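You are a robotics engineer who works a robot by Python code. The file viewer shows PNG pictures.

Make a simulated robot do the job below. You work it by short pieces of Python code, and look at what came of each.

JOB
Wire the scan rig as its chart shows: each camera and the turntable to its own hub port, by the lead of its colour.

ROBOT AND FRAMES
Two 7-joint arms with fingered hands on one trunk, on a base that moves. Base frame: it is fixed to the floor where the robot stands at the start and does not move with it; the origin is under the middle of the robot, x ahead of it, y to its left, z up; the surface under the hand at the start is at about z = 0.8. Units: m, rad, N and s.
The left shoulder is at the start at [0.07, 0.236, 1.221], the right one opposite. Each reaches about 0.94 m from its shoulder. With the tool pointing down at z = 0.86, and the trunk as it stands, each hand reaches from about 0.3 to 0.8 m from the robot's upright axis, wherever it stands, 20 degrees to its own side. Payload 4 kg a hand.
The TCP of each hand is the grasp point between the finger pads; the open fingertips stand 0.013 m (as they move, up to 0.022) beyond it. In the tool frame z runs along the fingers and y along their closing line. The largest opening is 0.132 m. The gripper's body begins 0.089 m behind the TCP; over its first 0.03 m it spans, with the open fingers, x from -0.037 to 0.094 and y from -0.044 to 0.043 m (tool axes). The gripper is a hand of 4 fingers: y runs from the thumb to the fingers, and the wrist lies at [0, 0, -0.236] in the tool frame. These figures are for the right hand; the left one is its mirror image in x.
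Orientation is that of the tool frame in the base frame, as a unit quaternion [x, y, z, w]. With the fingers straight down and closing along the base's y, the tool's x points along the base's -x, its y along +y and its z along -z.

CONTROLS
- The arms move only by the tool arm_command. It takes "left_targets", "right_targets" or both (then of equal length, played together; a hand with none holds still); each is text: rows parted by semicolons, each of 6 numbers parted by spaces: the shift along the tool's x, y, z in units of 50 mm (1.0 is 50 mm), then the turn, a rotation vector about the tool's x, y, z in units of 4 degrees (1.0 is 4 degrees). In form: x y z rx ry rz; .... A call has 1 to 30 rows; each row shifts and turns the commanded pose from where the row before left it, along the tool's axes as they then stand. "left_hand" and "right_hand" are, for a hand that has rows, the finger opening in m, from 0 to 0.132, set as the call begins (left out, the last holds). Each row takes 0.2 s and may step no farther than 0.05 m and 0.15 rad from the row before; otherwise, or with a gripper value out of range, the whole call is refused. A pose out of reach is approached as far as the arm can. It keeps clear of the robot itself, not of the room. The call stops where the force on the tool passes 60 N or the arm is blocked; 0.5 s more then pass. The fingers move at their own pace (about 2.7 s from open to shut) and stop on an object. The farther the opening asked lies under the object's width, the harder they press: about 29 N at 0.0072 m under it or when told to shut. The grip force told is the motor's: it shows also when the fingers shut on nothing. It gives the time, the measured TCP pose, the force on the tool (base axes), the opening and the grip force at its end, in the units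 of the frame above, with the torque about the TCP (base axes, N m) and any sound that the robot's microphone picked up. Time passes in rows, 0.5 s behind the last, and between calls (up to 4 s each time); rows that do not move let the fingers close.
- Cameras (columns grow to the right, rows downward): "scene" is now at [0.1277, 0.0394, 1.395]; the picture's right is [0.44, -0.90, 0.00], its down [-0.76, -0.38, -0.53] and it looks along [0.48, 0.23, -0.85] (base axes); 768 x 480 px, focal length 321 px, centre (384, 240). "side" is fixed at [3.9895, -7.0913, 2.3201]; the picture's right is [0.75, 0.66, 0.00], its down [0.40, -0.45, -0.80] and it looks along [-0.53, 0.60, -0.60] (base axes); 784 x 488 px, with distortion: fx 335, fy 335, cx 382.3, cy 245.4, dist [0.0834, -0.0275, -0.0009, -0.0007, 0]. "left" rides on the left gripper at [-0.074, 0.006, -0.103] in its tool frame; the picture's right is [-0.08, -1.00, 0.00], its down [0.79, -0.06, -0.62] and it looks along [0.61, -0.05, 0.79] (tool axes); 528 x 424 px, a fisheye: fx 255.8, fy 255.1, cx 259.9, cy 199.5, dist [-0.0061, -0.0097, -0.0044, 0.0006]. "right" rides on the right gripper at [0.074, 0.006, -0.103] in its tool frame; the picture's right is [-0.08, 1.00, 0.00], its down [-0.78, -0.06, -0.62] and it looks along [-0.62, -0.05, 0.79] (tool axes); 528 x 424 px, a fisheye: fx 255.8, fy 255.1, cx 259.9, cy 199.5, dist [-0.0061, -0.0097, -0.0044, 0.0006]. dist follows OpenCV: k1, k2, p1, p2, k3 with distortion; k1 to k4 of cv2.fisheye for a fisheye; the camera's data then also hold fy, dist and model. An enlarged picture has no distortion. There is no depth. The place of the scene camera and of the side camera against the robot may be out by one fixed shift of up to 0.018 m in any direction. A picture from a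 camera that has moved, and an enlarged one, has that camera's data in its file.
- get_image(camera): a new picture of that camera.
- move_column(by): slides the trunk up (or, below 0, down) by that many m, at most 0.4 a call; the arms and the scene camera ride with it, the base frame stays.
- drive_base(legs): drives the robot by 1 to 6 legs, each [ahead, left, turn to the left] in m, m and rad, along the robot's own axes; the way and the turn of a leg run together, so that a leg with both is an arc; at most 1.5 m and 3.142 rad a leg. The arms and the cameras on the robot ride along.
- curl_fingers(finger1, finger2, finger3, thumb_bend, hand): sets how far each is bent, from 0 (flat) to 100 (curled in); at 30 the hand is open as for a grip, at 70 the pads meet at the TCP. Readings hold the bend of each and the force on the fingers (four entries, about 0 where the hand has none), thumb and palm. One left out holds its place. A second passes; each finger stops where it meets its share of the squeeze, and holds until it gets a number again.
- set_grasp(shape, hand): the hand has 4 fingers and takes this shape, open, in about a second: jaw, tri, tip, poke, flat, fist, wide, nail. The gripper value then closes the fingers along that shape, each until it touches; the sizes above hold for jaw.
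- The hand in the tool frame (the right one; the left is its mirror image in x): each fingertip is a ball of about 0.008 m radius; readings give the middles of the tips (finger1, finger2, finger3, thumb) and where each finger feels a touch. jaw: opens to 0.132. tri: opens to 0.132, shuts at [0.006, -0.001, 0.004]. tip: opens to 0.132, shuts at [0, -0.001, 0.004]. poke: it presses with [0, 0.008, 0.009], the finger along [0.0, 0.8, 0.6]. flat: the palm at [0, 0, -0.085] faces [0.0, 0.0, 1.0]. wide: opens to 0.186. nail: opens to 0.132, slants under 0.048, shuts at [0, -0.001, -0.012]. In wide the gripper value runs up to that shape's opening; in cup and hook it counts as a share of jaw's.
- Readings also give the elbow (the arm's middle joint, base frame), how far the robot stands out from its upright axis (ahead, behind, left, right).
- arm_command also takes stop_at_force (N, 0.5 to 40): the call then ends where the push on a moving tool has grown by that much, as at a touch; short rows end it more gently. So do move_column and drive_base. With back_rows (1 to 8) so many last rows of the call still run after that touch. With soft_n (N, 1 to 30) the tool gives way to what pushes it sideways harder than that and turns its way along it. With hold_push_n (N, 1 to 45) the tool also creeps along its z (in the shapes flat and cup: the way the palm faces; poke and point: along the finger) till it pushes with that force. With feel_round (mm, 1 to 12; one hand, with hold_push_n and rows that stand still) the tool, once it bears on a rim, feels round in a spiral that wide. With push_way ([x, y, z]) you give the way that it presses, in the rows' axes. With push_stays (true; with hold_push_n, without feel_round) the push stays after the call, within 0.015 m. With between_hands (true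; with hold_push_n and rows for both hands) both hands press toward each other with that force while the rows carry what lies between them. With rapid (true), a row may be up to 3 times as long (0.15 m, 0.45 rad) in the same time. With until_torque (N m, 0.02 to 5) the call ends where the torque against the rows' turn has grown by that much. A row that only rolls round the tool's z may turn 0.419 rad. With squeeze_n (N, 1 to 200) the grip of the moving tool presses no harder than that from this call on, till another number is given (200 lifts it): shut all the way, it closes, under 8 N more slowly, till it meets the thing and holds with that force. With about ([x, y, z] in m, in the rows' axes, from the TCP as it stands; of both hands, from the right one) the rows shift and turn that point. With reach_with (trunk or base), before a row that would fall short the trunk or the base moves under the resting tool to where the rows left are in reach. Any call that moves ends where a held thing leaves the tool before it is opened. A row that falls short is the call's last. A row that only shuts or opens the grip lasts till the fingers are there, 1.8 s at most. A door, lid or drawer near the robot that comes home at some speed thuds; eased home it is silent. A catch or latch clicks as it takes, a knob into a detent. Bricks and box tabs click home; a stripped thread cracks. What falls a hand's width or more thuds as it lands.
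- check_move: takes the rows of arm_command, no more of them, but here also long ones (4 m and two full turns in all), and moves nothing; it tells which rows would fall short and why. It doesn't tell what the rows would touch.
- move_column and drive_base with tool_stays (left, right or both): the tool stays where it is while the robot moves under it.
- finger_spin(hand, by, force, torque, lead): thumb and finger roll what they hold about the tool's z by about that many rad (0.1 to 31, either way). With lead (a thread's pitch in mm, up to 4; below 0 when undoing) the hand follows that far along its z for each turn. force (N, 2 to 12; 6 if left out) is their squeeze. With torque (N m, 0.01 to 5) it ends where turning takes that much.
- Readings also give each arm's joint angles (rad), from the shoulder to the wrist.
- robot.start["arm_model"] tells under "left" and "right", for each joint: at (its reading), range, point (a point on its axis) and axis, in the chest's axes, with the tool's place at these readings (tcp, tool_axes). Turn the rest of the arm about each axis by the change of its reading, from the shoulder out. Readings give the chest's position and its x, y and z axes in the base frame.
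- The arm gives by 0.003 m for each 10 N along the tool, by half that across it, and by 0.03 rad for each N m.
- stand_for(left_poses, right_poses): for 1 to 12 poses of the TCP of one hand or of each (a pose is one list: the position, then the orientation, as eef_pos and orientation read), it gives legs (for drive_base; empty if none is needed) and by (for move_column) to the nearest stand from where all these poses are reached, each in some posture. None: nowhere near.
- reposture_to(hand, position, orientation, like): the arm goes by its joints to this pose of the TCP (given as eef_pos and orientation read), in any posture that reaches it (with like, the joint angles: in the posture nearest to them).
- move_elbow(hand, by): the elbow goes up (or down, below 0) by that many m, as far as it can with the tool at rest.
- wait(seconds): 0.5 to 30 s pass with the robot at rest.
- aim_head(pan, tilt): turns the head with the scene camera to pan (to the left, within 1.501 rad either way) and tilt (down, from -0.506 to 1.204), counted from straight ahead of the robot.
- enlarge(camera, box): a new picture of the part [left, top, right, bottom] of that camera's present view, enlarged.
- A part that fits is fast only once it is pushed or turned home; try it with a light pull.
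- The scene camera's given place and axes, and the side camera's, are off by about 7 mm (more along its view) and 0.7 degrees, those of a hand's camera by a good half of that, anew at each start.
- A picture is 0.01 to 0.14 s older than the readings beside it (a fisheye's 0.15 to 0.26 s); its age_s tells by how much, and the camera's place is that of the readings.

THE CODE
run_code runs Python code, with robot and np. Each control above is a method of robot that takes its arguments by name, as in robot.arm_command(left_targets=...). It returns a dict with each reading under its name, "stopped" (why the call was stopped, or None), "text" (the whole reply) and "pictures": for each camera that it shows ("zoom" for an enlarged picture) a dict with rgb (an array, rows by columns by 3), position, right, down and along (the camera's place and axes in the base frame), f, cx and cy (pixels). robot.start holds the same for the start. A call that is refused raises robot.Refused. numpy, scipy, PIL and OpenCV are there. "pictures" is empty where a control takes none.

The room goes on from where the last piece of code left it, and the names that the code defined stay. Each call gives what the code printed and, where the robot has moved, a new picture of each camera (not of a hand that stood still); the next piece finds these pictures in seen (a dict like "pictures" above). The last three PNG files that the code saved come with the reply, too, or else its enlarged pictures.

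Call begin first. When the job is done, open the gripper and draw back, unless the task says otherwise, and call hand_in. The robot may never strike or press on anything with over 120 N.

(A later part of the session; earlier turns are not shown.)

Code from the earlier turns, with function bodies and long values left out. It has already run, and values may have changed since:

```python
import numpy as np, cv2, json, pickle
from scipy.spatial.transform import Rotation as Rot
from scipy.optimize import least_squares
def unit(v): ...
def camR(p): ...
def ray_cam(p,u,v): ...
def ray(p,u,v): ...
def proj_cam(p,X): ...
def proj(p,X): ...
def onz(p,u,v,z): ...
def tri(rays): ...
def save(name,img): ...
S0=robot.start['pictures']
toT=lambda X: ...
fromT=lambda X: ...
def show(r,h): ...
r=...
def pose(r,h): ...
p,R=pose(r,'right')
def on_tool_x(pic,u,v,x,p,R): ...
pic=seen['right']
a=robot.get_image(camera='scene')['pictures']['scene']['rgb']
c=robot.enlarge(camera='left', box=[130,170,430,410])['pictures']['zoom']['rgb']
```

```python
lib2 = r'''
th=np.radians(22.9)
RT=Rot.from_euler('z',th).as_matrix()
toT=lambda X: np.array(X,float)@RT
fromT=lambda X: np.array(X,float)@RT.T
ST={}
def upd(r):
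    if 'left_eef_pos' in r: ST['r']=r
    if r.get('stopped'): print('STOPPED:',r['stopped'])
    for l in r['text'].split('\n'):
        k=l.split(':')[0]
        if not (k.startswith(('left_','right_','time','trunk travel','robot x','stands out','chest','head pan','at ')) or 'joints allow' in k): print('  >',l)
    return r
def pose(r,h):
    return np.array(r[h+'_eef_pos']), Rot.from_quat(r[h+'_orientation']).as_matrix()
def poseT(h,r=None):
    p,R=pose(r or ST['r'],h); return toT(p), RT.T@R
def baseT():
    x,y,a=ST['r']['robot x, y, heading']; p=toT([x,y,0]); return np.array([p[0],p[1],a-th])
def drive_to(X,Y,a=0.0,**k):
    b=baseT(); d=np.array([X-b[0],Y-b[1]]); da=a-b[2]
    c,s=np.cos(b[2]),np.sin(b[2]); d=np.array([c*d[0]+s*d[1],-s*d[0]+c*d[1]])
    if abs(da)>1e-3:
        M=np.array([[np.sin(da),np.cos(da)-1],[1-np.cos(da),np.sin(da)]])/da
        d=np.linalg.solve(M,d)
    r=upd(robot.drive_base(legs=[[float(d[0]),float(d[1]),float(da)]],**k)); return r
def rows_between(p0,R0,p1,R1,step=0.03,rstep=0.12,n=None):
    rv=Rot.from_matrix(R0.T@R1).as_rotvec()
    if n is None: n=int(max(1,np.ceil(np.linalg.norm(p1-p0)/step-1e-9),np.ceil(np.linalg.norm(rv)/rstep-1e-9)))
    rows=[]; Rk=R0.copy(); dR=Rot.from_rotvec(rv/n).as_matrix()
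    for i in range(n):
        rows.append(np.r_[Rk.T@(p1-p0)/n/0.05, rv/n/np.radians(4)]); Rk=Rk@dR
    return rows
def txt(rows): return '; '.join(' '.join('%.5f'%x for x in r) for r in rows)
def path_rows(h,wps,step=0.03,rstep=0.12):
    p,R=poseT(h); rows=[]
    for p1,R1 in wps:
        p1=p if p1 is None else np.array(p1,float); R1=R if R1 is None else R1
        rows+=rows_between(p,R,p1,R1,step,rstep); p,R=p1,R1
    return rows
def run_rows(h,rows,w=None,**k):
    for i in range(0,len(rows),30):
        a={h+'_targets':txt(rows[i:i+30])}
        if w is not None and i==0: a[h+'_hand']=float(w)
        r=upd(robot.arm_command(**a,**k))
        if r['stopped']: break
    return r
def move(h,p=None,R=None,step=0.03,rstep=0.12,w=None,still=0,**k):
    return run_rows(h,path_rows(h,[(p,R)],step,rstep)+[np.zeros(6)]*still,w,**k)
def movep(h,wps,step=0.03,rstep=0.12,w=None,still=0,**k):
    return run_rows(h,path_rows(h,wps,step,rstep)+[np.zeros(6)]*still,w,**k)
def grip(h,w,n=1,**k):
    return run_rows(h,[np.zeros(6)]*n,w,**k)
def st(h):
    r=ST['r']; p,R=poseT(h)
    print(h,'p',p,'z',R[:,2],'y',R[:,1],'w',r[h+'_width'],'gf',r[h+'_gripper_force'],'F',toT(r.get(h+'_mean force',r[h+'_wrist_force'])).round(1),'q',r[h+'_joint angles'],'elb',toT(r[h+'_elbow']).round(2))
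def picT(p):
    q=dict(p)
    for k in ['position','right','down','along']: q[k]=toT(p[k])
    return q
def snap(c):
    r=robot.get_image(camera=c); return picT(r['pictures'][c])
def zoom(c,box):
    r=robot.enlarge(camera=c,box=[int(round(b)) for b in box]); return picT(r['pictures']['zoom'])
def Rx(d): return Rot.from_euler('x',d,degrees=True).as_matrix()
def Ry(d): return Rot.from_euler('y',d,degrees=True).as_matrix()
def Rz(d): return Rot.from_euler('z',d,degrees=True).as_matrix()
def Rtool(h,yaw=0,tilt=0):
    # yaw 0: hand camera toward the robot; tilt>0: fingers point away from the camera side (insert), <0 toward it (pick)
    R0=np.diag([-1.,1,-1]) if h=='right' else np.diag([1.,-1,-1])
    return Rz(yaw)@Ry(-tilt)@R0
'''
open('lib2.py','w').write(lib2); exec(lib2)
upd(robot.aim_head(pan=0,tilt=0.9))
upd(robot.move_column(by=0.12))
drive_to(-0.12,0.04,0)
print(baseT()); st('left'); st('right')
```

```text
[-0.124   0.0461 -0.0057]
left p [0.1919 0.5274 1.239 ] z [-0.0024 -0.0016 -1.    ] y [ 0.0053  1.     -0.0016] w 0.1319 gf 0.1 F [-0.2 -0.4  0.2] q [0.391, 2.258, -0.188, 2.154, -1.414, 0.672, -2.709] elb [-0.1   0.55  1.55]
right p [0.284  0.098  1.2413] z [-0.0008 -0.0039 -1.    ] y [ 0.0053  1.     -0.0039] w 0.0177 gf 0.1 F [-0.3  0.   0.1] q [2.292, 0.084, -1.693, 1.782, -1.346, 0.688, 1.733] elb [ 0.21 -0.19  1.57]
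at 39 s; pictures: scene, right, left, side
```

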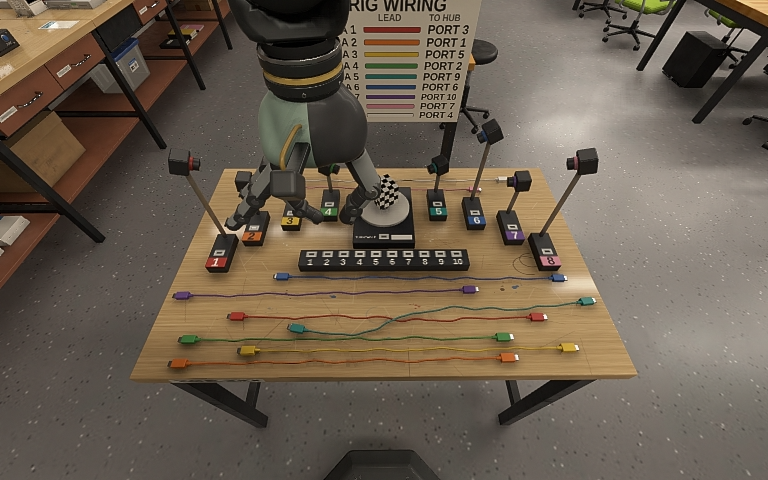

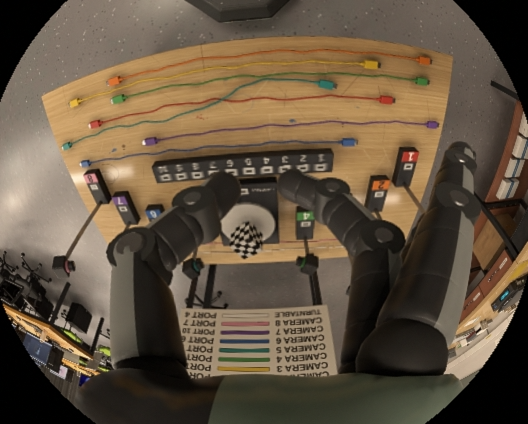

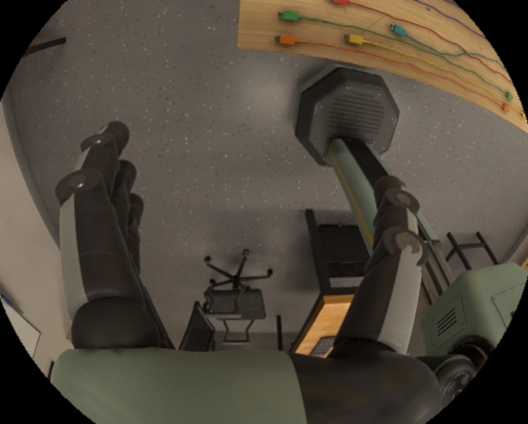

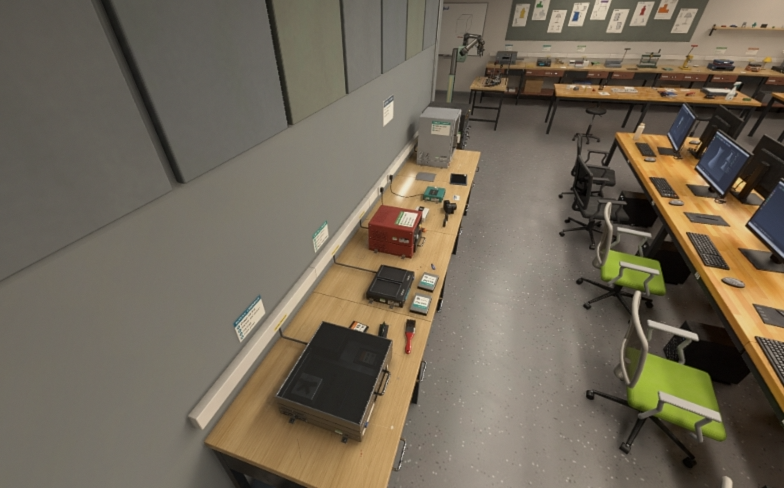

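```python
r=move('right',[0.27,0.03,1.25],Rtool('right',0,-35)); st('right')
sc=snap('scene'); p,R=poseT('right')
c=proj(sc,p-0.04*R[:,2]+0.02*R[:,1])[0]
z=zoom('scene',[c[0]-144,c[1]-90,c[0]+144,c[1]+90])
img=z['rgb'].copy()
for y in np.arange(-0.06,0.121,0.01):
    for zz in np.arange(-0.10,0.021,0.01):
        u,v=proj(z,p+R@[0,y,zz])[0]; cv2.circle(img,(int(u),int(v)),3 if abs(y)+abs(zz)<1e-6 else 1,(255,0,0) if abs(y)<1e-6 or abs(zz)<1e-6 else (0,255,255),-1)
save('a',img)
```

```text
right p [0.2709 0.0281 1.2504] z [-0.5713  0.0074 -0.8207] y [0.0047 1.     0.0058] w 0.0177 gf 0.1 F [ 0.3 -0.1 -0.3] q [2.368, 0.037, -2.171, 1.555, -1.255, 1.407, 1.278] elb [ 0.2  -0.18  1.58]
at 41 s; pictures: scene, right, side, a.png
```

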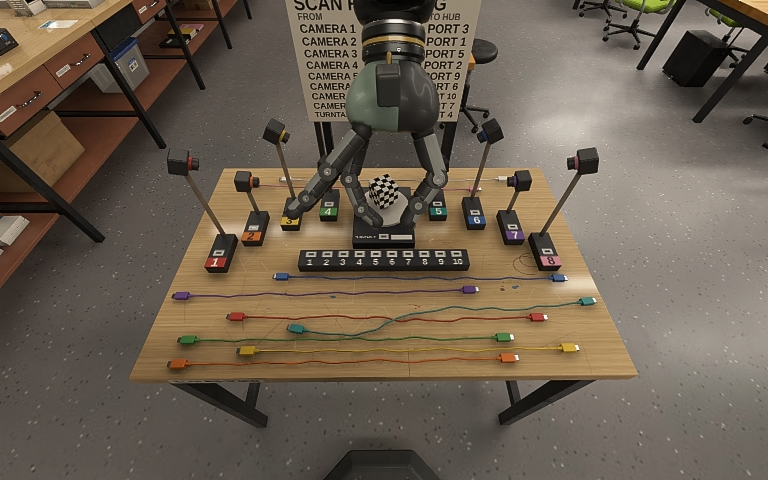

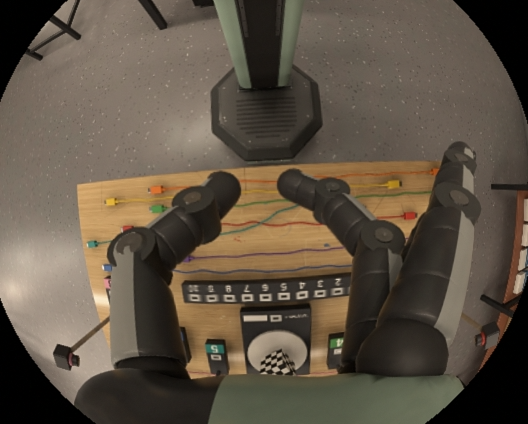

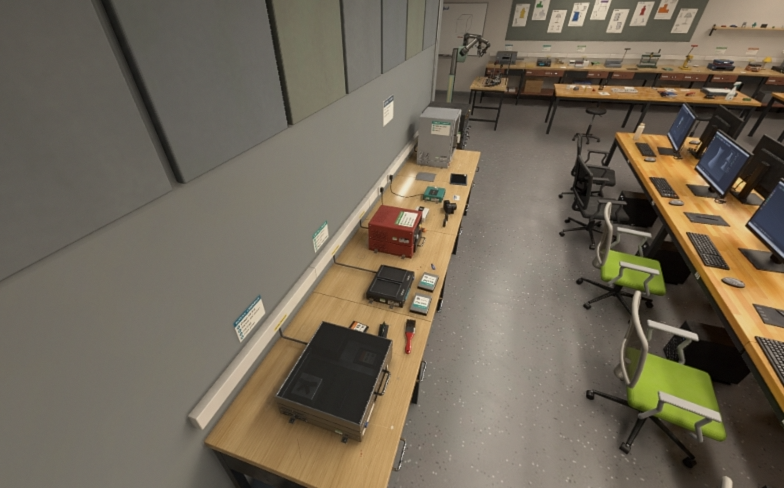

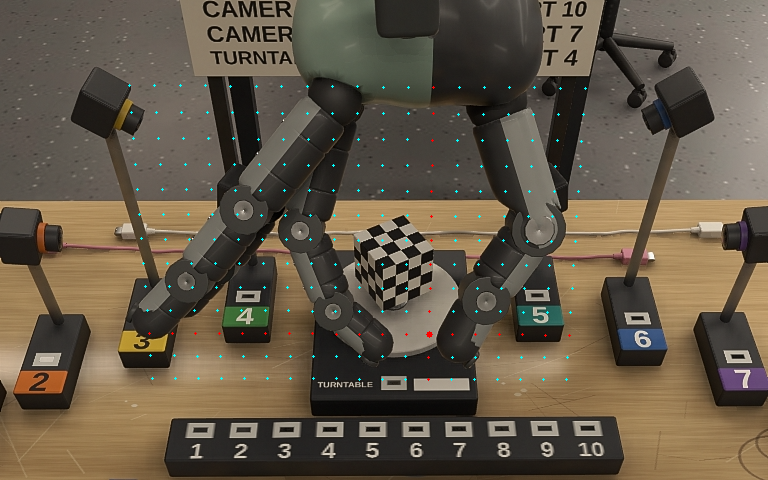

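```python
imgs=[]
for b in [0,50,85,100]:
    r=upd(robot.curl_fingers(finger1=b,finger3=b,hand='right')); r=upd(robot.wait(seconds=1.5)); show(r,'right')
    if b>=85: imgs.append(zoom('scene',[c[0]-144,c[1]-90,c[0]+144,c[1]+90])['rgb'][:,130:600])
save('a',np.hstack(imgs))
```

```text
right fingers w 0.1086 bend [1.0, 65.0, 0.0, 65.0] tips [[0.0232, 0.1015, -0.012], [0.0004, 0.0172, 0.0056], [-0.0224, 0.1038, -0.013], [-0.0003, -0.0172, 0.0045]] ff [0.0, 0.1, 0.0, 0.0, 0.0, 0.0] gf 0.0
right fingers w 0.0653 bend [39.0, 65.0, 46.0, 65.0] tips [[0.0232, 0.0577, 0.0081], [0.0004, 0.0172, 0.0056], [-0.0231, 0.0475, 0.0072], [-0.0008, -0.0192, 0.0044]] ff [0.1, 0.1, 0.0, 0.0, 0.0, 0.0] gf 0.1
right fingers w 0.016 bend [85.0, 65.0, 85.0, 65.0] tips [[0.0225, -0.0141, -0.0159], [0.0004, 0.0172, 0.0056], [-0.0225, -0.0145, -0.0165], [0.0004, -0.0183, 0.0043]] ff [0.0, 0.0, 0.1, 0.0, 0.0, 0.0] gf 0.0
right fingers w 0.0386 bend [100.0, 65.0, 100.0, 37.0] tips [[0.0238, -0.022, -0.0436], [0.0004, 0.0172, 0.0056], [-0.0235, -0.0228, -0.0432], [0.0, -0.0192, 0.0032]] ff [0.0, 0.0, 0.1, 0.0, 0.0, 0.0] gf 0.1
at 52 s; pictures: scene, right, side, a.png
```

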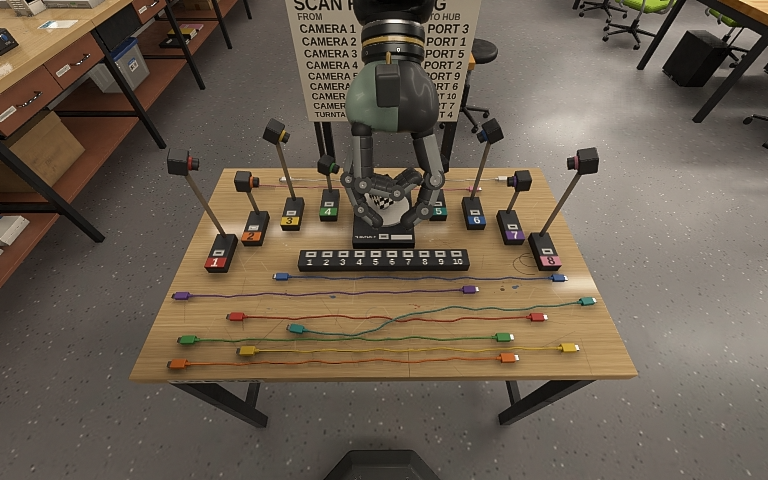

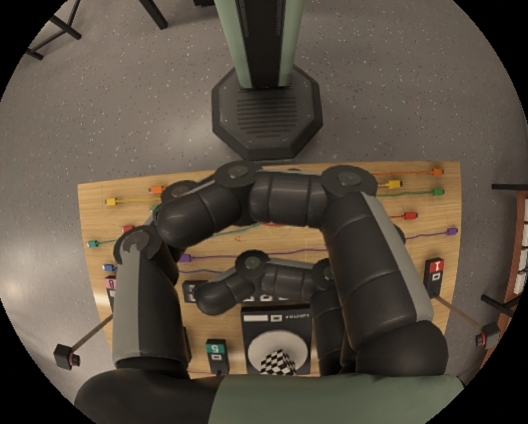

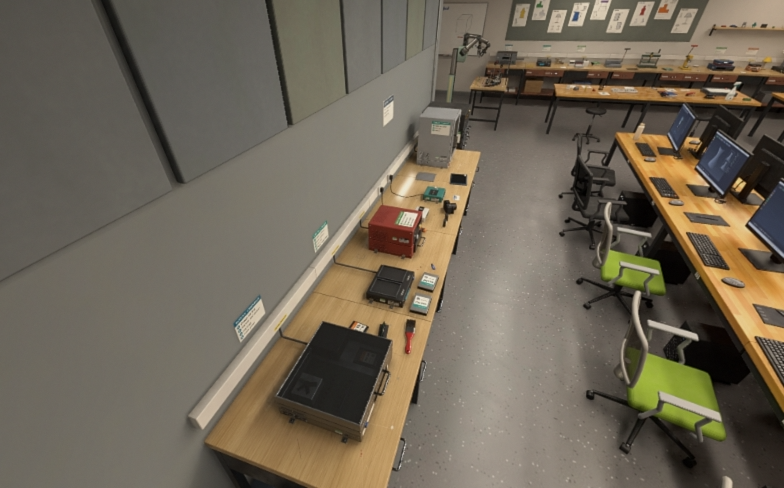

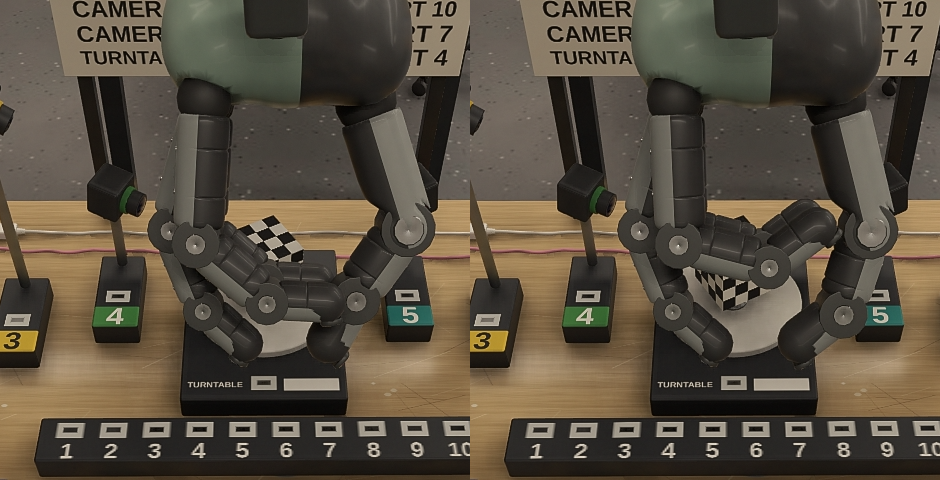

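```python
lib3 = r'''
AM={h:{k:np.array(v) for k,v in robot.start['arm_model'][h].items()} for h in ['left','right']}
def rodr(a,t):
    K=np.array([[0,-a[2],a[1]],[a[2],0,-a[0]],[-a[1],a[0],0]]); return np.eye(3)+np.sin(t)*K+(1-np.cos(t))*K@K
def chestT(r=None):
    r=r or ST['r']; return toT(r['chest position']), RT.T@np.array(r['chest axes']).T
def fk(h,q,ch=None):
    m=AM[h]; cp,cR=ch if ch is not None else chestT()
    R=cR.copy(); t=cp.copy(); pts=[]; axs=[]
    for i in range(7):
        a=unit(m['axis'][i]); p=m['point'][i]
        pts.append(R@p+t); axs.append(R@a)
        Ri=rodr(a,q[i]-m['at'][i]); t=R@(p-Ri@p)+t; R=R@Ri
    return R@m['tcp']+t, R@m['tool_axes'].T, np.array(pts), np.array(axs)
'''
open('lib3.py','w').write(lib3); exec(lib3)
r=upd(robot.set_grasp(shape='tip',hand='right'))
r=upd(robot.set_grasp(shape='tip',hand='left'))
for h in ['left','right']:
    p,R,pts,ax=fk(h,r[h+'_joint angles']); p1,R1=poseT(h)
    print(p-p1,Rot.from_matrix(R.T@R1).as_rotvec(),pts[3],toT(r[h+'_elbow']))
print(r['chest axes'],r['chest position'])
r=move('right',[0.25,-0.25,1.25],Rtool('right',0,0)); st('right')
A1=zoom('scene',[150,100,390,250]); A2=zoom('scene',[380,100,620,250])
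```

```text
[-0.0023 -0.0028  0.0017] [ 0.0013  0.0039 -0.001 ] [-0.1015  0.5502  1.551 ] [-0.1024  0.5498  1.552 ]
[-0.0021 -0.0022  0.0001] [ 0.0007  0.002  -0.001 ] [ 0.2045 -0.1812  1.5762] [ 0.2044 -0.182   1.5782]
[[0.9232, 0.3843, -0.0025], [-0.3843, 0.9232, -0.0018], [0.0016, 0.0026, 1.0]] [-0.1255, -0.0038, 1.339]
right p [ 0.2498 -0.2486  1.2505] z [-0.0063 -0.0008 -1.    ] y [-0.0049  1.     -0.0008] w 0.1322 gf 0.1 F [-0.8 -0.3 -0.3] q [2.854, 0.906, -2.339, 2.269, -1.414, 0.745, 1.115] elb [ 0.03 -0.45  1.56]
at 57 s; pictures: scene, right, side, 055_zoom.png, 056_zoom.png
```

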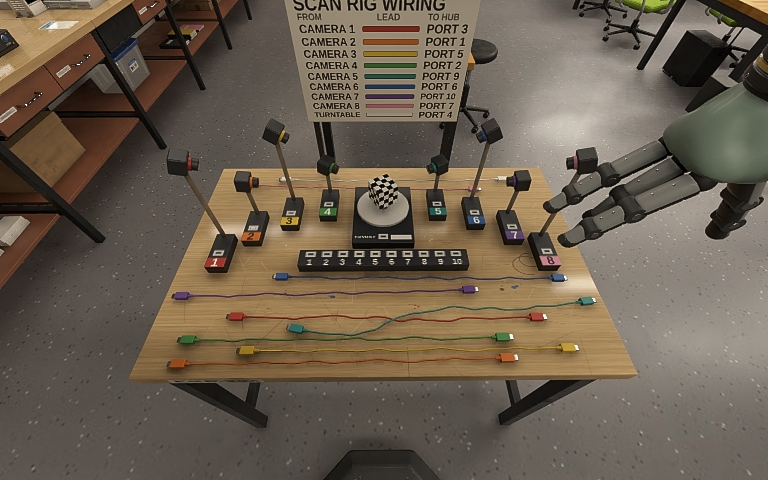

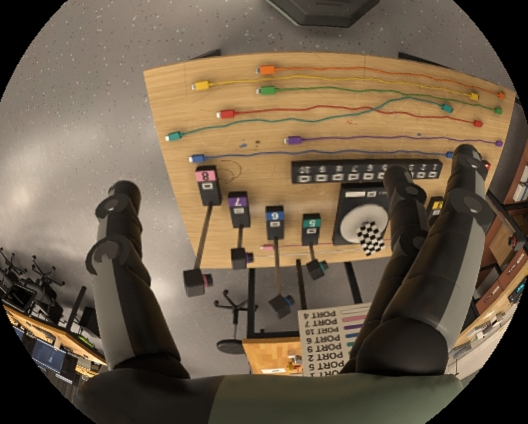

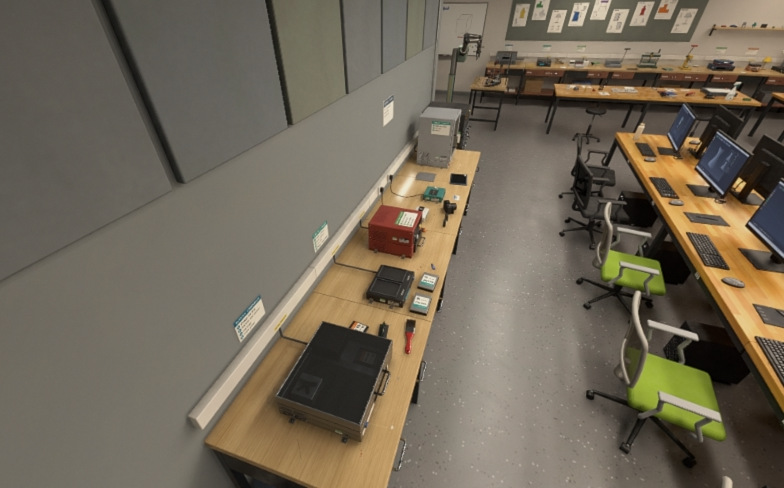

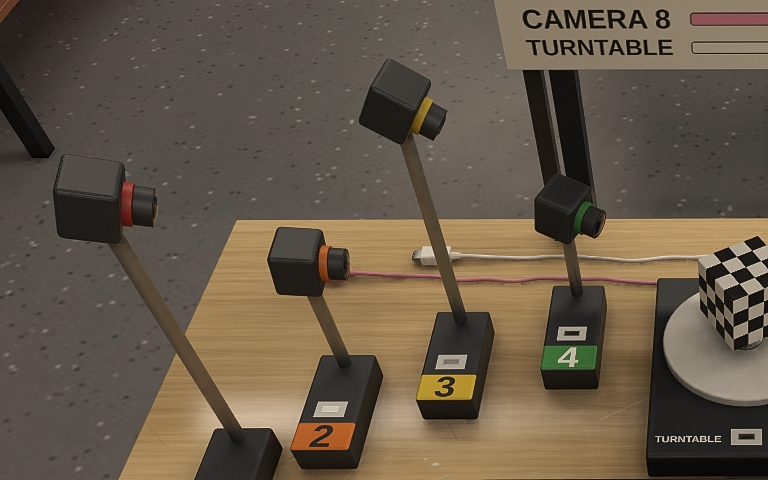

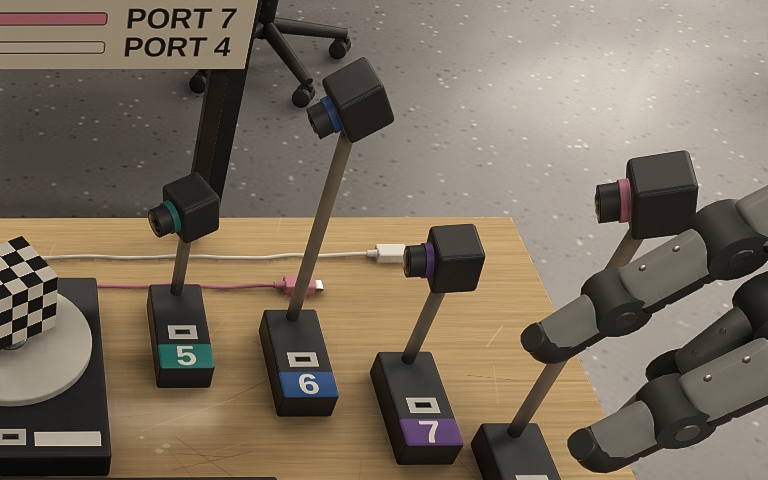

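```python
sc=snap('scene'); rc=snap('right'); sc0=picT(S0['scene']); rc0=picT(S0['right'])
poleb={2:(A1,345,364),3:(A1,460,320),4:(A1,576,294),1:(A1,238,440),5:(A2,176,292),6:(A2,293,318),7:(A2,409,361),8:(A2,514,435)}
head={1:(A1,90,198),2:(A1,298,262),3:(A1,396,101),4:(A1,563,208),5:(A2,191,207),6:(A2,359,99),7:(A2,456,258),8:(A2,662,194)}
for k in range(1,9):
    pb=onz(*poleb[k],0.83); o,d=ray(*head[k])
    X,e=tri([(o,d),(pb,np.array([0,0,1.]))])
    print(k,pb,X,np.round(e,4))
for nm,a,b in [('h8',(584,161),(196,283)),('h7',(522,181),(239,258)),('h6',(492,131),(278,306)),('h5',(439,165),(316,268)),('chartBR',(458,122),(298,310)),('tFR',(637,376),(144,71)),('cube',(383,190),(371,238)),('p10',(457,254),(304,179)),('c8',(543,250),(207,186))]:
    print(nm,*tri([ray(sc,*a),ray(rc,*b)]))
```

```text
1 [0.5815 0.4812 0.83  ] [0.582  0.4806 1.0876] [0.0007 0.0007]
2 [0.6707 0.4099 0.83  ] [0.6705 0.4103 0.9534] [0.0004 0.0004]
3 [0.7273 0.3139 0.83  ] [0.7277 0.3128 1.0655] [0.0012 0.0012]
4 [0.7626 0.2069 0.83  ] [0.7628 0.2059 0.9341] [0.001 0.001]
5 [ 0.7638 -0.121   0.83  ] [ 0.7637 -0.1212  0.9334] [0.0003 0.0003]
6 [ 0.7273 -0.229   0.83  ] [ 0.7272 -0.2292  1.0662] [0.0003 0.0003]
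7 [ 0.6707 -0.3261  0.83  ] [ 0.6705 -0.3266  0.9546] [0.0005 0.0005]
8 [ 0.5827 -0.3959  0.83  ] [ 0.5825 -0.3962  1.0877] [0.0004 0.0004]
h8 [ 0.599  -0.4038  1.0735] [9.296675417252723e-05, 9.296675417261897e-05]
h7 [ 0.6832 -0.3338  0.9409] [0.0007113457201932095, 0.0007113457201933772]
h6 [ 0.7564 -0.2403  1.0459] [0.0009243469962485723, 0.0009243469962487599]
h5 [ 0.7827 -0.1239  0.9151] [0.0015490597125020693, 0.0015490597125020792]
chartBR [ 0.8803 -0.18    0.997 ] [0.00028724034628108255, 0.000287240346281122]
tFR [ 0.2235 -0.5146  0.7841] [0.0007560827145684365, 0.0007560827145684637]
cube [0.7114 0.0417 0.8812] [0.0025659963653509627, 0.002565996365350807]
p10 [ 0.532  -0.1578  0.8188] [0.0015036374898742355, 0.0015036374898744047]
c8 [ 0.5683 -0.4191  0.7781] [0.0032725901542955574, 0.0032725901542952577]
at 57 s; pictures: none, as the robot has not moved
```

```python
def chk(h,wps):
    p,R=poseT(h); rows=[]
    for p1,R1 in wps:
        p1=p if p1 is None else np.array(p1,float); R1=R if R1 is None else R1
        rows+=rows_between(p,R,p1,R1,n=1); p,R=p1,R1
    r=robot.check_move(**{h+'_targets':txt(rows)}); return r
r=chk('right',[([0.45,-0.08,0.93],Rtool('right',0,0)),([0.45,-0.08,0.93],Rtool('right',0,50)),([0.45,-0.08,0.93],Rtool('right',0,-40)),([0.45,-0.08,0.93],Rtool('right',-90,-40)),([0.45,-0.08,0.93],Rtool('right',0,-40)),([0.45,-0.08,0.93],Rtool('right',90,-40))])
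print(r.keys()); print(r['text'])
r=move('right',[0.47,-0.08,0.92],Rtool('right',0,0)); st('right')
rc=snap('right'); c=proj(rc,[0.527,-0.07,0.825])[0]; z=zoom('right',[c[0]-44,c[1]-44,c[0]+44,c[1]+44]); print(z['f'],z['rgb'].shape)
```

```text
dict_keys(['stopped', 'text', 'right hand would fall short', 'right fingertips at the last pose, as now bent (base frame)', 'pictures'])
right hand would fall short: row 3, 4, 5, 6 (row 3: joint 3 at its end (1 is at the shoulder); short by 0.0 m and 0.262 rad; the last pose is in reach with the trunk moved by -0.05 m; with reach_with the robot looks for a place from which the rows are in reach)
right fingertips at the last pose, as now bent (base frame): [[0.356, 0.053, 0.954], [0.381, 0.07, 0.926], [0.344, 0.085, 0.924], [0.518, 0.129, 0.927]]
right p [ 0.4726 -0.0823  0.9187] z [-0.0012 -0.0059 -1.    ] y [ 0.001   1.     -0.0059] w 0.1322 gf 0.0 F [ 0.2  0.1 -0.2] q [1.709, 0.262, -2.194, 1.365, -1.019, 0.243, 1.124] elb [ 0.29 -0.26  1.37]
1470.1 (528, 528, 3)
at 60 s; pictures: scene, right, side, 063_zoom.png
```

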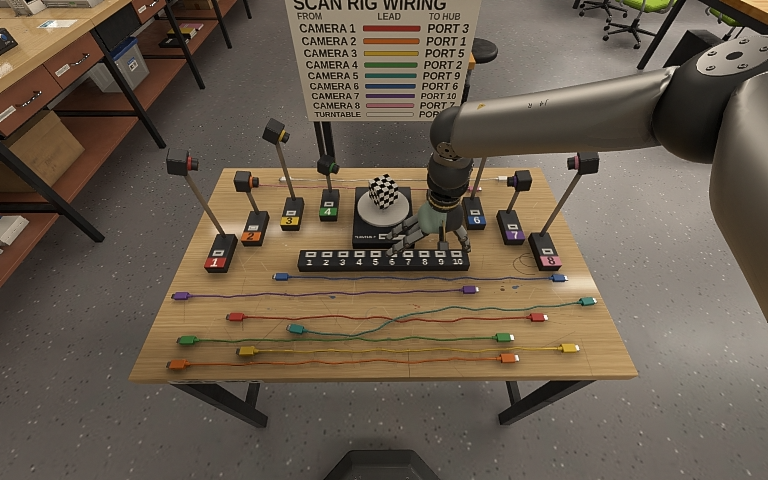

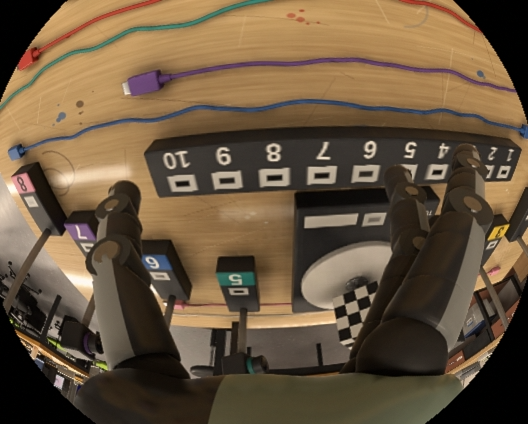

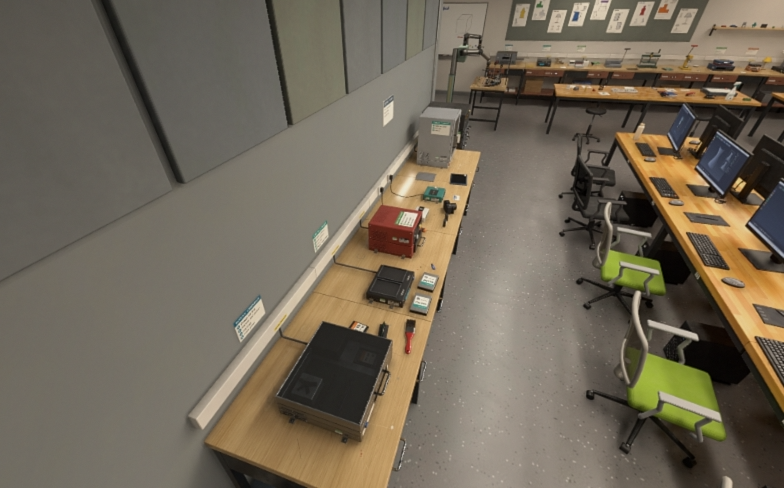

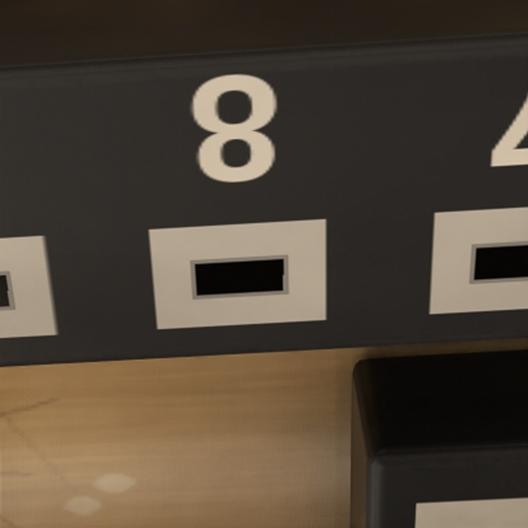

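```python
lib4 = r'''
from scipy.ndimage import map_coordinates, gaussian_filter, gaussian_filter1d
import time
def ortho(pic,c,half=(0.025,0.025),ppm=10000):
    # rows: X decreasing (far at top), cols: Y decreasing (left at left)
    xs=c[0]+half[0]-np.arange(int(2*half[0]*ppm))/ppm; ys=c[1]+half[1]-np.arange(int(2*half[1]*ppm))/ppm
    XX,YY=np.meshgrid(xs,ys,indexing='ij')
    P=np.column_stack([XX.ravel(),YY.ravel(),np.full(XX.size,c[2])])
    uv=(proj(pic,P)-0.5).reshape(len(xs),len(ys),2).astype(np.float32)
    return cv2.remap(pic['rgb'],uv[...,0],uv[...,1],cv2.INTER_LINEAR),xs,ys
def samp(g,uv): return map_coordinates(g,[uv[...,1]-0.5,uv[...,0]-0.5],order=1,mode='nearest')
def refine_quad(g,q,rng=4):
    lines=[]; res=[]; cen=q.mean(0)
    for i in range(4):
        a,b=q[i],q[(i+1)%4]; t=unit(b-a); n=np.array([-t[1],t[0]])
        if n@(a-cen)<0: n=-n
        s=np.linspace(0.12,0.88,24); o=np.arange(-rng,rng+.01,0.25)
        P=a+s[:,None]*(b-a); V=samp(g,P[:,None,:]+o[None,:,None]*n)
        D=-gaussian_filter1d(V,3,axis=1,order=1,mode='nearest'); k=D.argmax(1)
        E=P+o[k][:,None]*n
        vx,vy,x0,y0=cv2.fitLine(E.astype(np.float32),cv2.DIST_HUBER,0.3,0.01,0.01).ravel()
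        nn=np.array([-vy,vx]); lines.append(np.r_[nn,-nn@[x0,y0]]); res.append(np.std(E@nn-nn@[x0,y0]))
    out=[]
    for i in range(4):
        x=np.cross(lines[i-1],lines[i]); out.append(x[:2]/x[2])
    return np.array(out),max(res)
def find_bezel(pic,c,half=(0.03,0.03),maxd=0.018):
    im,xs,ys=ortho(pic,c,half,5000); g=cv2.GaussianBlur(im.min(2),(0,0),1.0)
    best=None
    for t in [40,55,70,90,110,140,170]:
        cs,_=cv2.findContours((g>t).astype(np.uint8),cv2.RETR_CCOMP,cv2.CHAIN_APPROX_NONE)
        for k in cs:
            (u,v),(w,h),an=cv2.minAreaRect(k); W,H=max(w,h)/5,min(w,h)/5
            if not(23<W<31 and 15<H<22): continue
            fill=cv2.contourArea(k)/(w*h); d=np.hypot(u-im.shape[1]/2,v-im.shape[0]/2)/5000
            if fill>0.88 and d<maxd and (best is None or fill>best[0]): best=(fill,cv2.boxPoints(((u,v),(w,h),an)))
    if best is None: return None
    B=np.array([[xs[0]-v/5000,ys[0]-u/5000,c[2]] for u,v in best[1]]); m=B.mean(0)
    B=B[np.argsort(np.arctan2(B[:,1]-m[1],B[:,0]-m[0]))]   # (-,-),(+,-),(+,+),(-,+)
    q=proj(pic,B); H,W=pic['rgb'].shape[:2]
    if q.min()<4 or q[:,0].max()>W-4 or q[:,1].max()>H-4: return None
    G=pic['rgb'].astype(float).mean(2)
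    q,e=refine_quad(G,q,5); q,e=refine_quad(G,q,2.5)
    return (q,e) if e<0.5 else None
def zoom_at(cam,pic,X,half=44):
    c=proj(pic,X)[0]; H,W=pic['rgb'].shape[:2]
    hx,hy=(half,half) if np.isscalar(half) else half
    c=np.clip(c,[hx,hy],[W-hx,H-hy])
    return zoom(cam,[c[0]-hx,c[1]-hy,c[0]+hx,c[1]+hy])
'''
open('lib4.py','w').write(lib4); exec(lib4)
SOCK={'p%d'%i:np.array([0.527,0.238-0.0432*(i-1),0.825]) for i in range(1,11)}
SOCK.update(tt=np.array([0.586,0.042,0.825]),c1=np.array([0.53,0.485,0.825]),c2=np.array([0.618,0.412,0.825]),c3=np.array([0.676,0.315,0.825]),c4=np.array([0.712,0.208,0.825]),
 c5=np.array([0.712,-0.122,0.825]),c6=np.array([0.676,-0.23,0.825]),c7=np.array([0.618,-0.327,0.825]),c8=np.array([0.53,-0.399,0.825]))
OBS=[]; VIEWS=[]
def observe(h,names,maxang=50):
    pic=snap(h); vi=len(VIEWS); VIEWS.append(dict(h=h,pos=pic['position'],R=camR(pic),tool=poseT(h),base=baseT())); got=[]
    for n in names:
        d=SOCK[n]-pic['position']
        if np.degrees(np.arccos(unit(d)@pic['along']))>maxang or np.linalg.norm(d)>0.42: continue
        z=zoom_at(h,pic,SOCK[n],44); f=find_bezel(z,SOCK[n])
        if f is None: continue
        OBS.append((vi,n,np.array([ray_cam(z,*q) for q in f[0]]))); 
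        C=np.array([onz(z,*q,SOCK[n][2]) for q in f[0]]); got.append((n,C.mean(0)[:2].round(4).tolist()))
    print(vi,got)
t0=time.time()
observe('right',SOCK); print(time.time()-t0)
save('a',np.zeros((8,8,3),np.uint8))
```

```text
0 [('p4', [0.5294, 0.1044]), ('p6', [0.5287, 0.0156]), ('p7', [0.5282, -0.0287]), ('p8', [0.5279, -0.0731]), ('p9', [0.5274, -0.1173]), ('p10', [0.5272, -0.1615]), ('tt', [0.5905, 0.0376]), ('c5', [0.7207, -0.1329]), ('c6', [0.682, -0.2437])]
23.898131608963013
at 60 s; pictures: a.png
```

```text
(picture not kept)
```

```python
for p,yaw,tilt in [([0.49,-0.12,0.90],0,40),([0.48,0.08,0.89],30,45),([0.48,0.05,0.90],-35,30),([0.47,0.14,0.93],0,10),([0.48,0.02,0.92],80,-20)]:
    R=Rtool('right',yaw,tilt); c=chk('right',[(p,R)])
    if c.get('right hand would fall short') and 'row' in str(c['right hand would fall short']): print('skip',c['text'][:300]); continue
    r=move('right',p,R); st('right')
    if r['stopped']: break
    observe('right',SOCK,45)
save('a',np.zeros((8,8,3),np.uint8))
```

```text
right p [ 0.489  -0.1192  0.902 ] z [ 0.6457  0.0006 -0.7636] y [-0.0029  1.     -0.0016] w 0.1322 gf 0.0 F [1.  0.3 0.3] q [1.543, 0.572, -2.194, 1.831, -0.607, -0.817, 1.028] elb [ 0.25 -0.36  1.32]
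1 [('p6', [0.5306, 0.0211]), ('p7', [0.5303, -0.024]), ('p8', [0.5301, -0.0691]), ('p9', [0.5299, -0.1141]), ('p10', [0.5297, -0.1592]), ('tt', [0.5957, 0.0454])]
right p [0.4822 0.0818 0.8911] z [ 0.6102  0.3571 -0.7072] y [-0.5034  0.8641  0.002 ] w 0.1322 gf 0.0 F [-0.9  0.7  0.7] q [1.489, 0.297, -2.199, 1.698, -0.276, -0.684, 0.562] elb [ 0.28 -0.27  1.29]
2 [('p1', [0.5373, 0.2388]), ('p2', [0.5365, 0.1917]), ('p3', [0.5357, 0.145]), ('p4', [0.5348, 0.0984]), ('p5', [0.534, 0.0523]), ('p6', [0.5333, 0.0062]), ('tt', [0.5977, 0.0288])]
right p [0.4783 0.05   0.8998] z [ 0.409  -0.2862 -0.8665] y [0.5797 0.8148 0.0046] w 0.1322 gf 0.0 F [ 0.3 -0.3  0. ] q [1.351, -0.119, -1.784, 1.11, -1.471, -0.616, 1.915] elb [ 0.28 -0.12  1.26]
3 [('p4', [0.5314, 0.0937]), ('p5', [0.5306, 0.0484]), ('p10', [0.5273, -0.134])]
right p [0.4708 0.1382 0.9282] z [ 0.1689  0.0008 -0.9856] y [-0.0046  1.     -0.    ] w 0.1322 gf 0.0 F [-0.4 -0.2 -0.6] q [1.499, -0.173, -1.826, 1.002, -1.26, -0.089, 1.182] elb [ 0.28 -0.1   1.31]
4 [('p1', [0.5271, 0.2254]), ('p2', [0.5268, 0.1811]), ('p3', [0.5265, 0.137]), ('p4', [0.5263, 0.0927]), ('p5', [0.526, 0.0487]), ('p6', [0.5257, 0.0044]), ('tt', [0.587, 0.026]), ('c3', [0.6819, 0.3044]), ('c4', [0.7181, 0.1935])]
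skip right hand would fall short: row 1 (row 1: joint 2, 3 at its end (1 is at the shoulder); short by 0.019 m and 0.244 rad; another posture of the arm reaches the last pose; with reach_with the robot looks for a place from which the rows are in reach)
right fingertips at the last pose, as now bent (bas
at 68 s; pictures: scene, right, side, a.png
```

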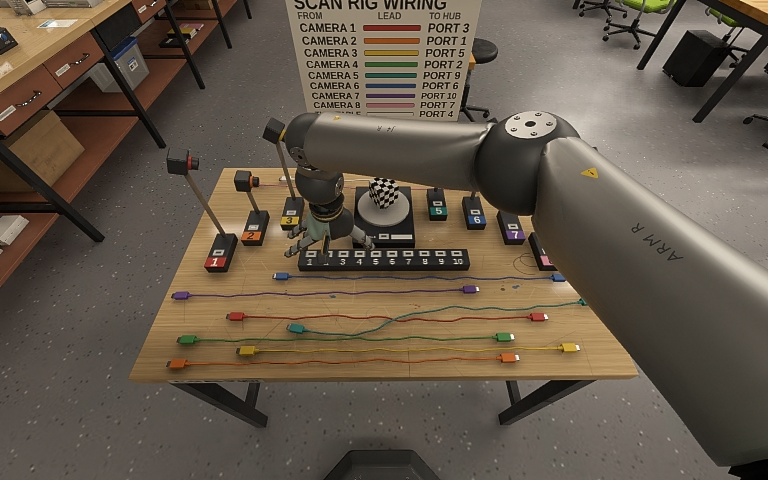

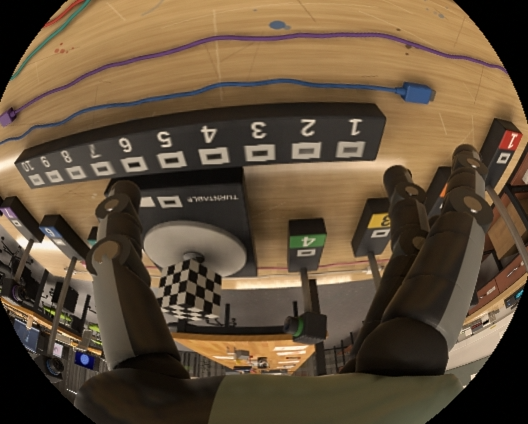

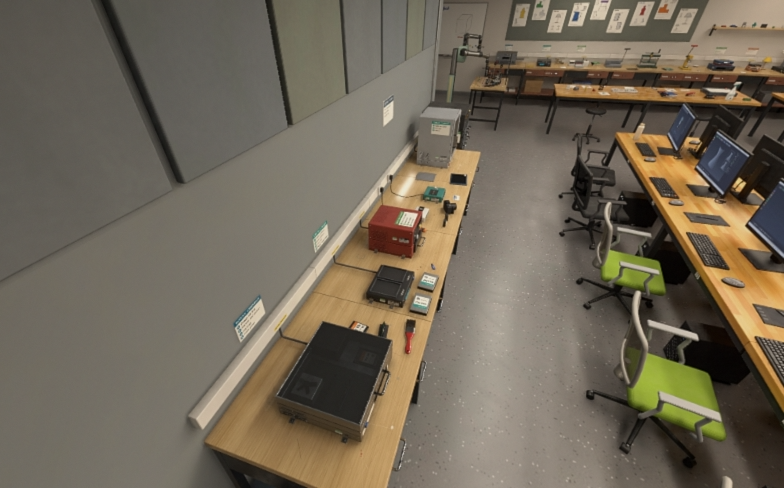

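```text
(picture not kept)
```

```python
lib5 = r'''
CAL={'left':np.zeros(6),'right':np.zeros(6)}; SYAW={}; BEZ=[0.027,0.018]
SG=np.array([[-1,-1],[1,-1],[1,1],[-1,1]])/2
def bez_pts(c,yaw,W,H): return c+np.column_stack([SG[:,0]*H,SG[:,1]*W,np.zeros(4)])@Rz(yaw).T
def ba(verbose=True,sp=0.0004,sr=0.0025):
    names=sorted({o[1] for o in OBS}); nv=len(VIEWS); ns=len(names); ix={n:i for i,n in enumerate(names)}
    x0=np.r_[CAL['left'],CAL['right'],BEZ,np.concatenate([np.r_[SOCK[n],SYAW.get(n,0)] for n in names]),np.zeros(6*nv)]
    def unpack(x): return {'left':x[:6],'right':x[6:12]},x[12:14],x[14:14+4*ns].reshape(ns,4),x[14+4*ns:].reshape(nv,6)
    def f(x):
        cal,bz,S,V=unpack(x); cams=[]; out=[]
        for v,e in zip(VIEWS,V):
            d=cal[v['h']]; dR=Rot.from_rotvec(e[3:]).as_matrix(); tp=v['tool'][0]
            cams.append((tp+e[:3]+dR@(v['pos']+v['R']@d[:3]-tp), dR@v['R']@Rot.from_rotvec(d[3:]).as_matrix()))
        B=[bez_pts(s[:3],s[3],*bz) for s in S]
        for vi,n,rays in OBS:
            X=(B[ix[n]]-cams[vi][0])@cams[vi][1]; X/=np.linalg.norm(X,axis=1)[:,None]
            out.append(((X-rays)/0.0005).ravel())
        out+= [x[:3]/0.004,x[3:6]/0.008,x[6:9]/0.004,x[9:12]/0.008,(V[:,:3]/sp).ravel(),(V[:,3:]/sr).ravel(),(S[:,2]-S[:,2].mean())/0.0005]
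        return np.concatenate(out)
    s=least_squares(f,x0,x_scale='jac',loss='soft_l1',f_scale=2); cal,bz,S,V=unpack(s.x)
    CAL.update(cal); BEZ[:]=bz
    for n in names: SOCK[n]=S[ix[n],:3].copy(); SYAW[n]=S[ix[n],3]
    if verbose:
        print('rms',np.sqrt(np.mean(s.fun[:12*len(OBS)]**2))*0.5,'mrad; bezel',bz*1000)
        for h in cal: print(h,cal[h][:3]*1000,np.degrees(cal[h][3:]))
        for n in names: print(n,SOCK[n],round(SYAW[n],1),sum(o[1]==n for o in OBS),end='; ')
        print(); print(np.column_stack([V[:,:3]*1000,np.degrees(V[:,3:])]).round(2))
def fix(pic,h):
    d=CAL[h]; R=camR(pic); q=dict(pic); q['position']=pic['position']+R@d[:3]; R=R@Rot.from_rotvec(d[3:]).as_matrix()
    q['right'],q['down'],q['along']=R.T; return q
'''
open('lib5.py','w').write(lib5); exec(lib5)
ba()
```

```text
rms 1.2008073831161523 mrad; bezel [25.8942 17.9054]
left [0. 0. 0.] [0. 0. 0.]
right [0.3427 1.9567 4.326 ] [ 0.3524 -0.1306 -0.2825]
c3 [0.6679 0.2922 0.8335] 0.2 1; c4 [0.7024 0.188  0.8335] -0.1 1; c5 [ 0.7018 -0.1278  0.8335] -0.2 1; c6 [ 0.6669 -0.2317  0.8334] -0.2 1; p1 [0.5229 0.2181 0.8335] -0.2 2; p10 [ 0.5233 -0.1568  0.8319] -0.4 3; p2 [0.5226 0.1764 0.8337] -0.3 2; p3 [0.5224 0.1347 0.8338] -0.2 2; p4 [0.5223 0.093  0.8338] -0.5 4; p5 [0.5217 0.0513 0.8343] -0.7 3; p6 [0.5218 0.0095 0.8342] -0.2 4; p7 [ 0.5222 -0.0315  0.8335] -0.2 2; p8 [ 0.5224 -0.0731  0.8331] -0.2 2; p9 [ 0.5226 -0.1147  0.8327] -0.2 2; tt [0.5791 0.0302 0.8344] -0.2 4; 
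[[-0.6   0.21 -0.91  0.17 -0.04  0.22]
 [ 1.15 -0.61  0.34  0.47  0.54 -0.  ]
 [-0.69  0.24  0.02 -0.08 -0.05  0.16]
 [-0.07  7.67  0.1  -4.32  0.24 -4.04]
 [ 0.48 -2.13  0.17  0.06 -0.18 -0.09]]
at 68 s; pictures: none, as the robot has not moved
```

```python
OBS[:]=[o for o in OBS if not(o[0]==3 and o[1]=='p10')]
ba()
```

```text
rms 0.18407071794882549 mrad; bezel [25.933  17.9717]
left [0. 0. 0.] [0. 0. 0.]
right [0.6055 0.341  5.1726] [ 0.2802  0.1155 -0.2585]
c3 [0.669  0.2951 0.832 ] 0.4 1; c4 [0.7036 0.1905 0.832 ] -0.0 1; c5 [ 0.703  -0.1275  0.832 ] -0.3 1; c6 [ 0.6678 -0.2319  0.8319] -0.3 1; p1 [0.5232 0.2201 0.832 ] -0.1 2; p10 [ 0.5224 -0.1558  0.8319] -0.1 2; p2 [0.5231 0.1783 0.832 ] -0.2 2; p3 [0.523  0.1366 0.8321] -0.1 2; p4 [0.523  0.0948 0.832 ] -0.2 4; p5 [0.5228 0.053  0.832 ] -0.3 3; p6 [0.5227 0.0111 0.832 ] -0.2 4; p7 [ 0.5226 -0.0305  0.8319] -0.1 2; p8 [ 0.5225 -0.0723  0.832 ] -0.1 2; p9 [ 0.5224 -0.114   0.832 ] -0.1 2; tt [0.5805 0.0319 0.8321] -0.1 4; 
[[-0.42  0.13  0.03 -0.02 -0.    0.02]
 [ 0.48 -0.42  1.02  0.11  0.55 -0.2 ]
 [-0.62  0.53 -0.22 -0.01 -0.03  0.03]
 [-0.16  0.63 -0.81 -0.08  0.04  0.43]
 [ 0.92 -1.43  0.13  0.01 -0.24 -0.09]]
at 68 s; pictures: none, as the robot has not moved
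```

```python
BEZ[:]=[0.026,0.018]
r=move('right',[0.42,0.22,0.87],Rtool('right',0,30)); st('right')
pic=snap('right'); zb=fix(zoom_at('right',pic,[0.463,0.29,0.806],50),'right')
observe('right',SOCK,45)
r=move('right',[0.44,0.25,0.87],Rtool('right',-70,-25)); st('right')
pic=snap('right'); zc=fix(zoom_at('right',pic,[0.463,0.29,0.806],50),'right')
observe('right',SOCK,60)
save('a',np.hstack([zb['rgb'],zc['rgb']]))
```

```text
right p [0.42   0.2217 0.8709] z [ 0.504  -0.0014 -0.8637] y [-0.0003  1.     -0.0018] w 0.1322 gf 0.1 F [0.8 0.3 0.4] q [1.333, -0.365, -1.955, 1.079, -1.145, -0.586, 1.452] elb [ 0.25 -0.04  1.26]
5 [('p1', [0.5263, 0.2199]), ('p2', [0.5254, 0.1766]), ('p3', [0.5247, 0.1338]), ('p6', [0.523, 0.0057]), ('p7', [0.5226, -0.0367]), ('c3', [0.6814, 0.298]), ('c4', [0.716, 0.1886])]
  > right hand out of reach, approached as far as the arm can: row 7 (row 7: the arm would meet the robot's body; short by 0.002 m and 0.07 rad)
right p [0.4291 0.2351 0.871 ] z [ 0.1321  0.0959 -0.9866] y [0.5567 0.8163 0.1539] w 0.1322 gf 0.1 F [-0.1  0.7  0.1] q [1.257, -0.394, -1.639, 0.635, -1.206, -0.274, 1.576] elb [ 0.24 -0.03  1.25]
6 [('p1', [0.5254, 0.2187]), ('p2', [0.5252, 0.1753]), ('p3', [0.525, 0.1321]), ('p4', [0.525, 0.0885]), ('p5', [0.5247, 0.0453]), ('tt', [0.5847, 0.0231]), ('c4', [0.7133, 0.1872])]
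at 72 s; pictures: scene, right, side, a.png
```

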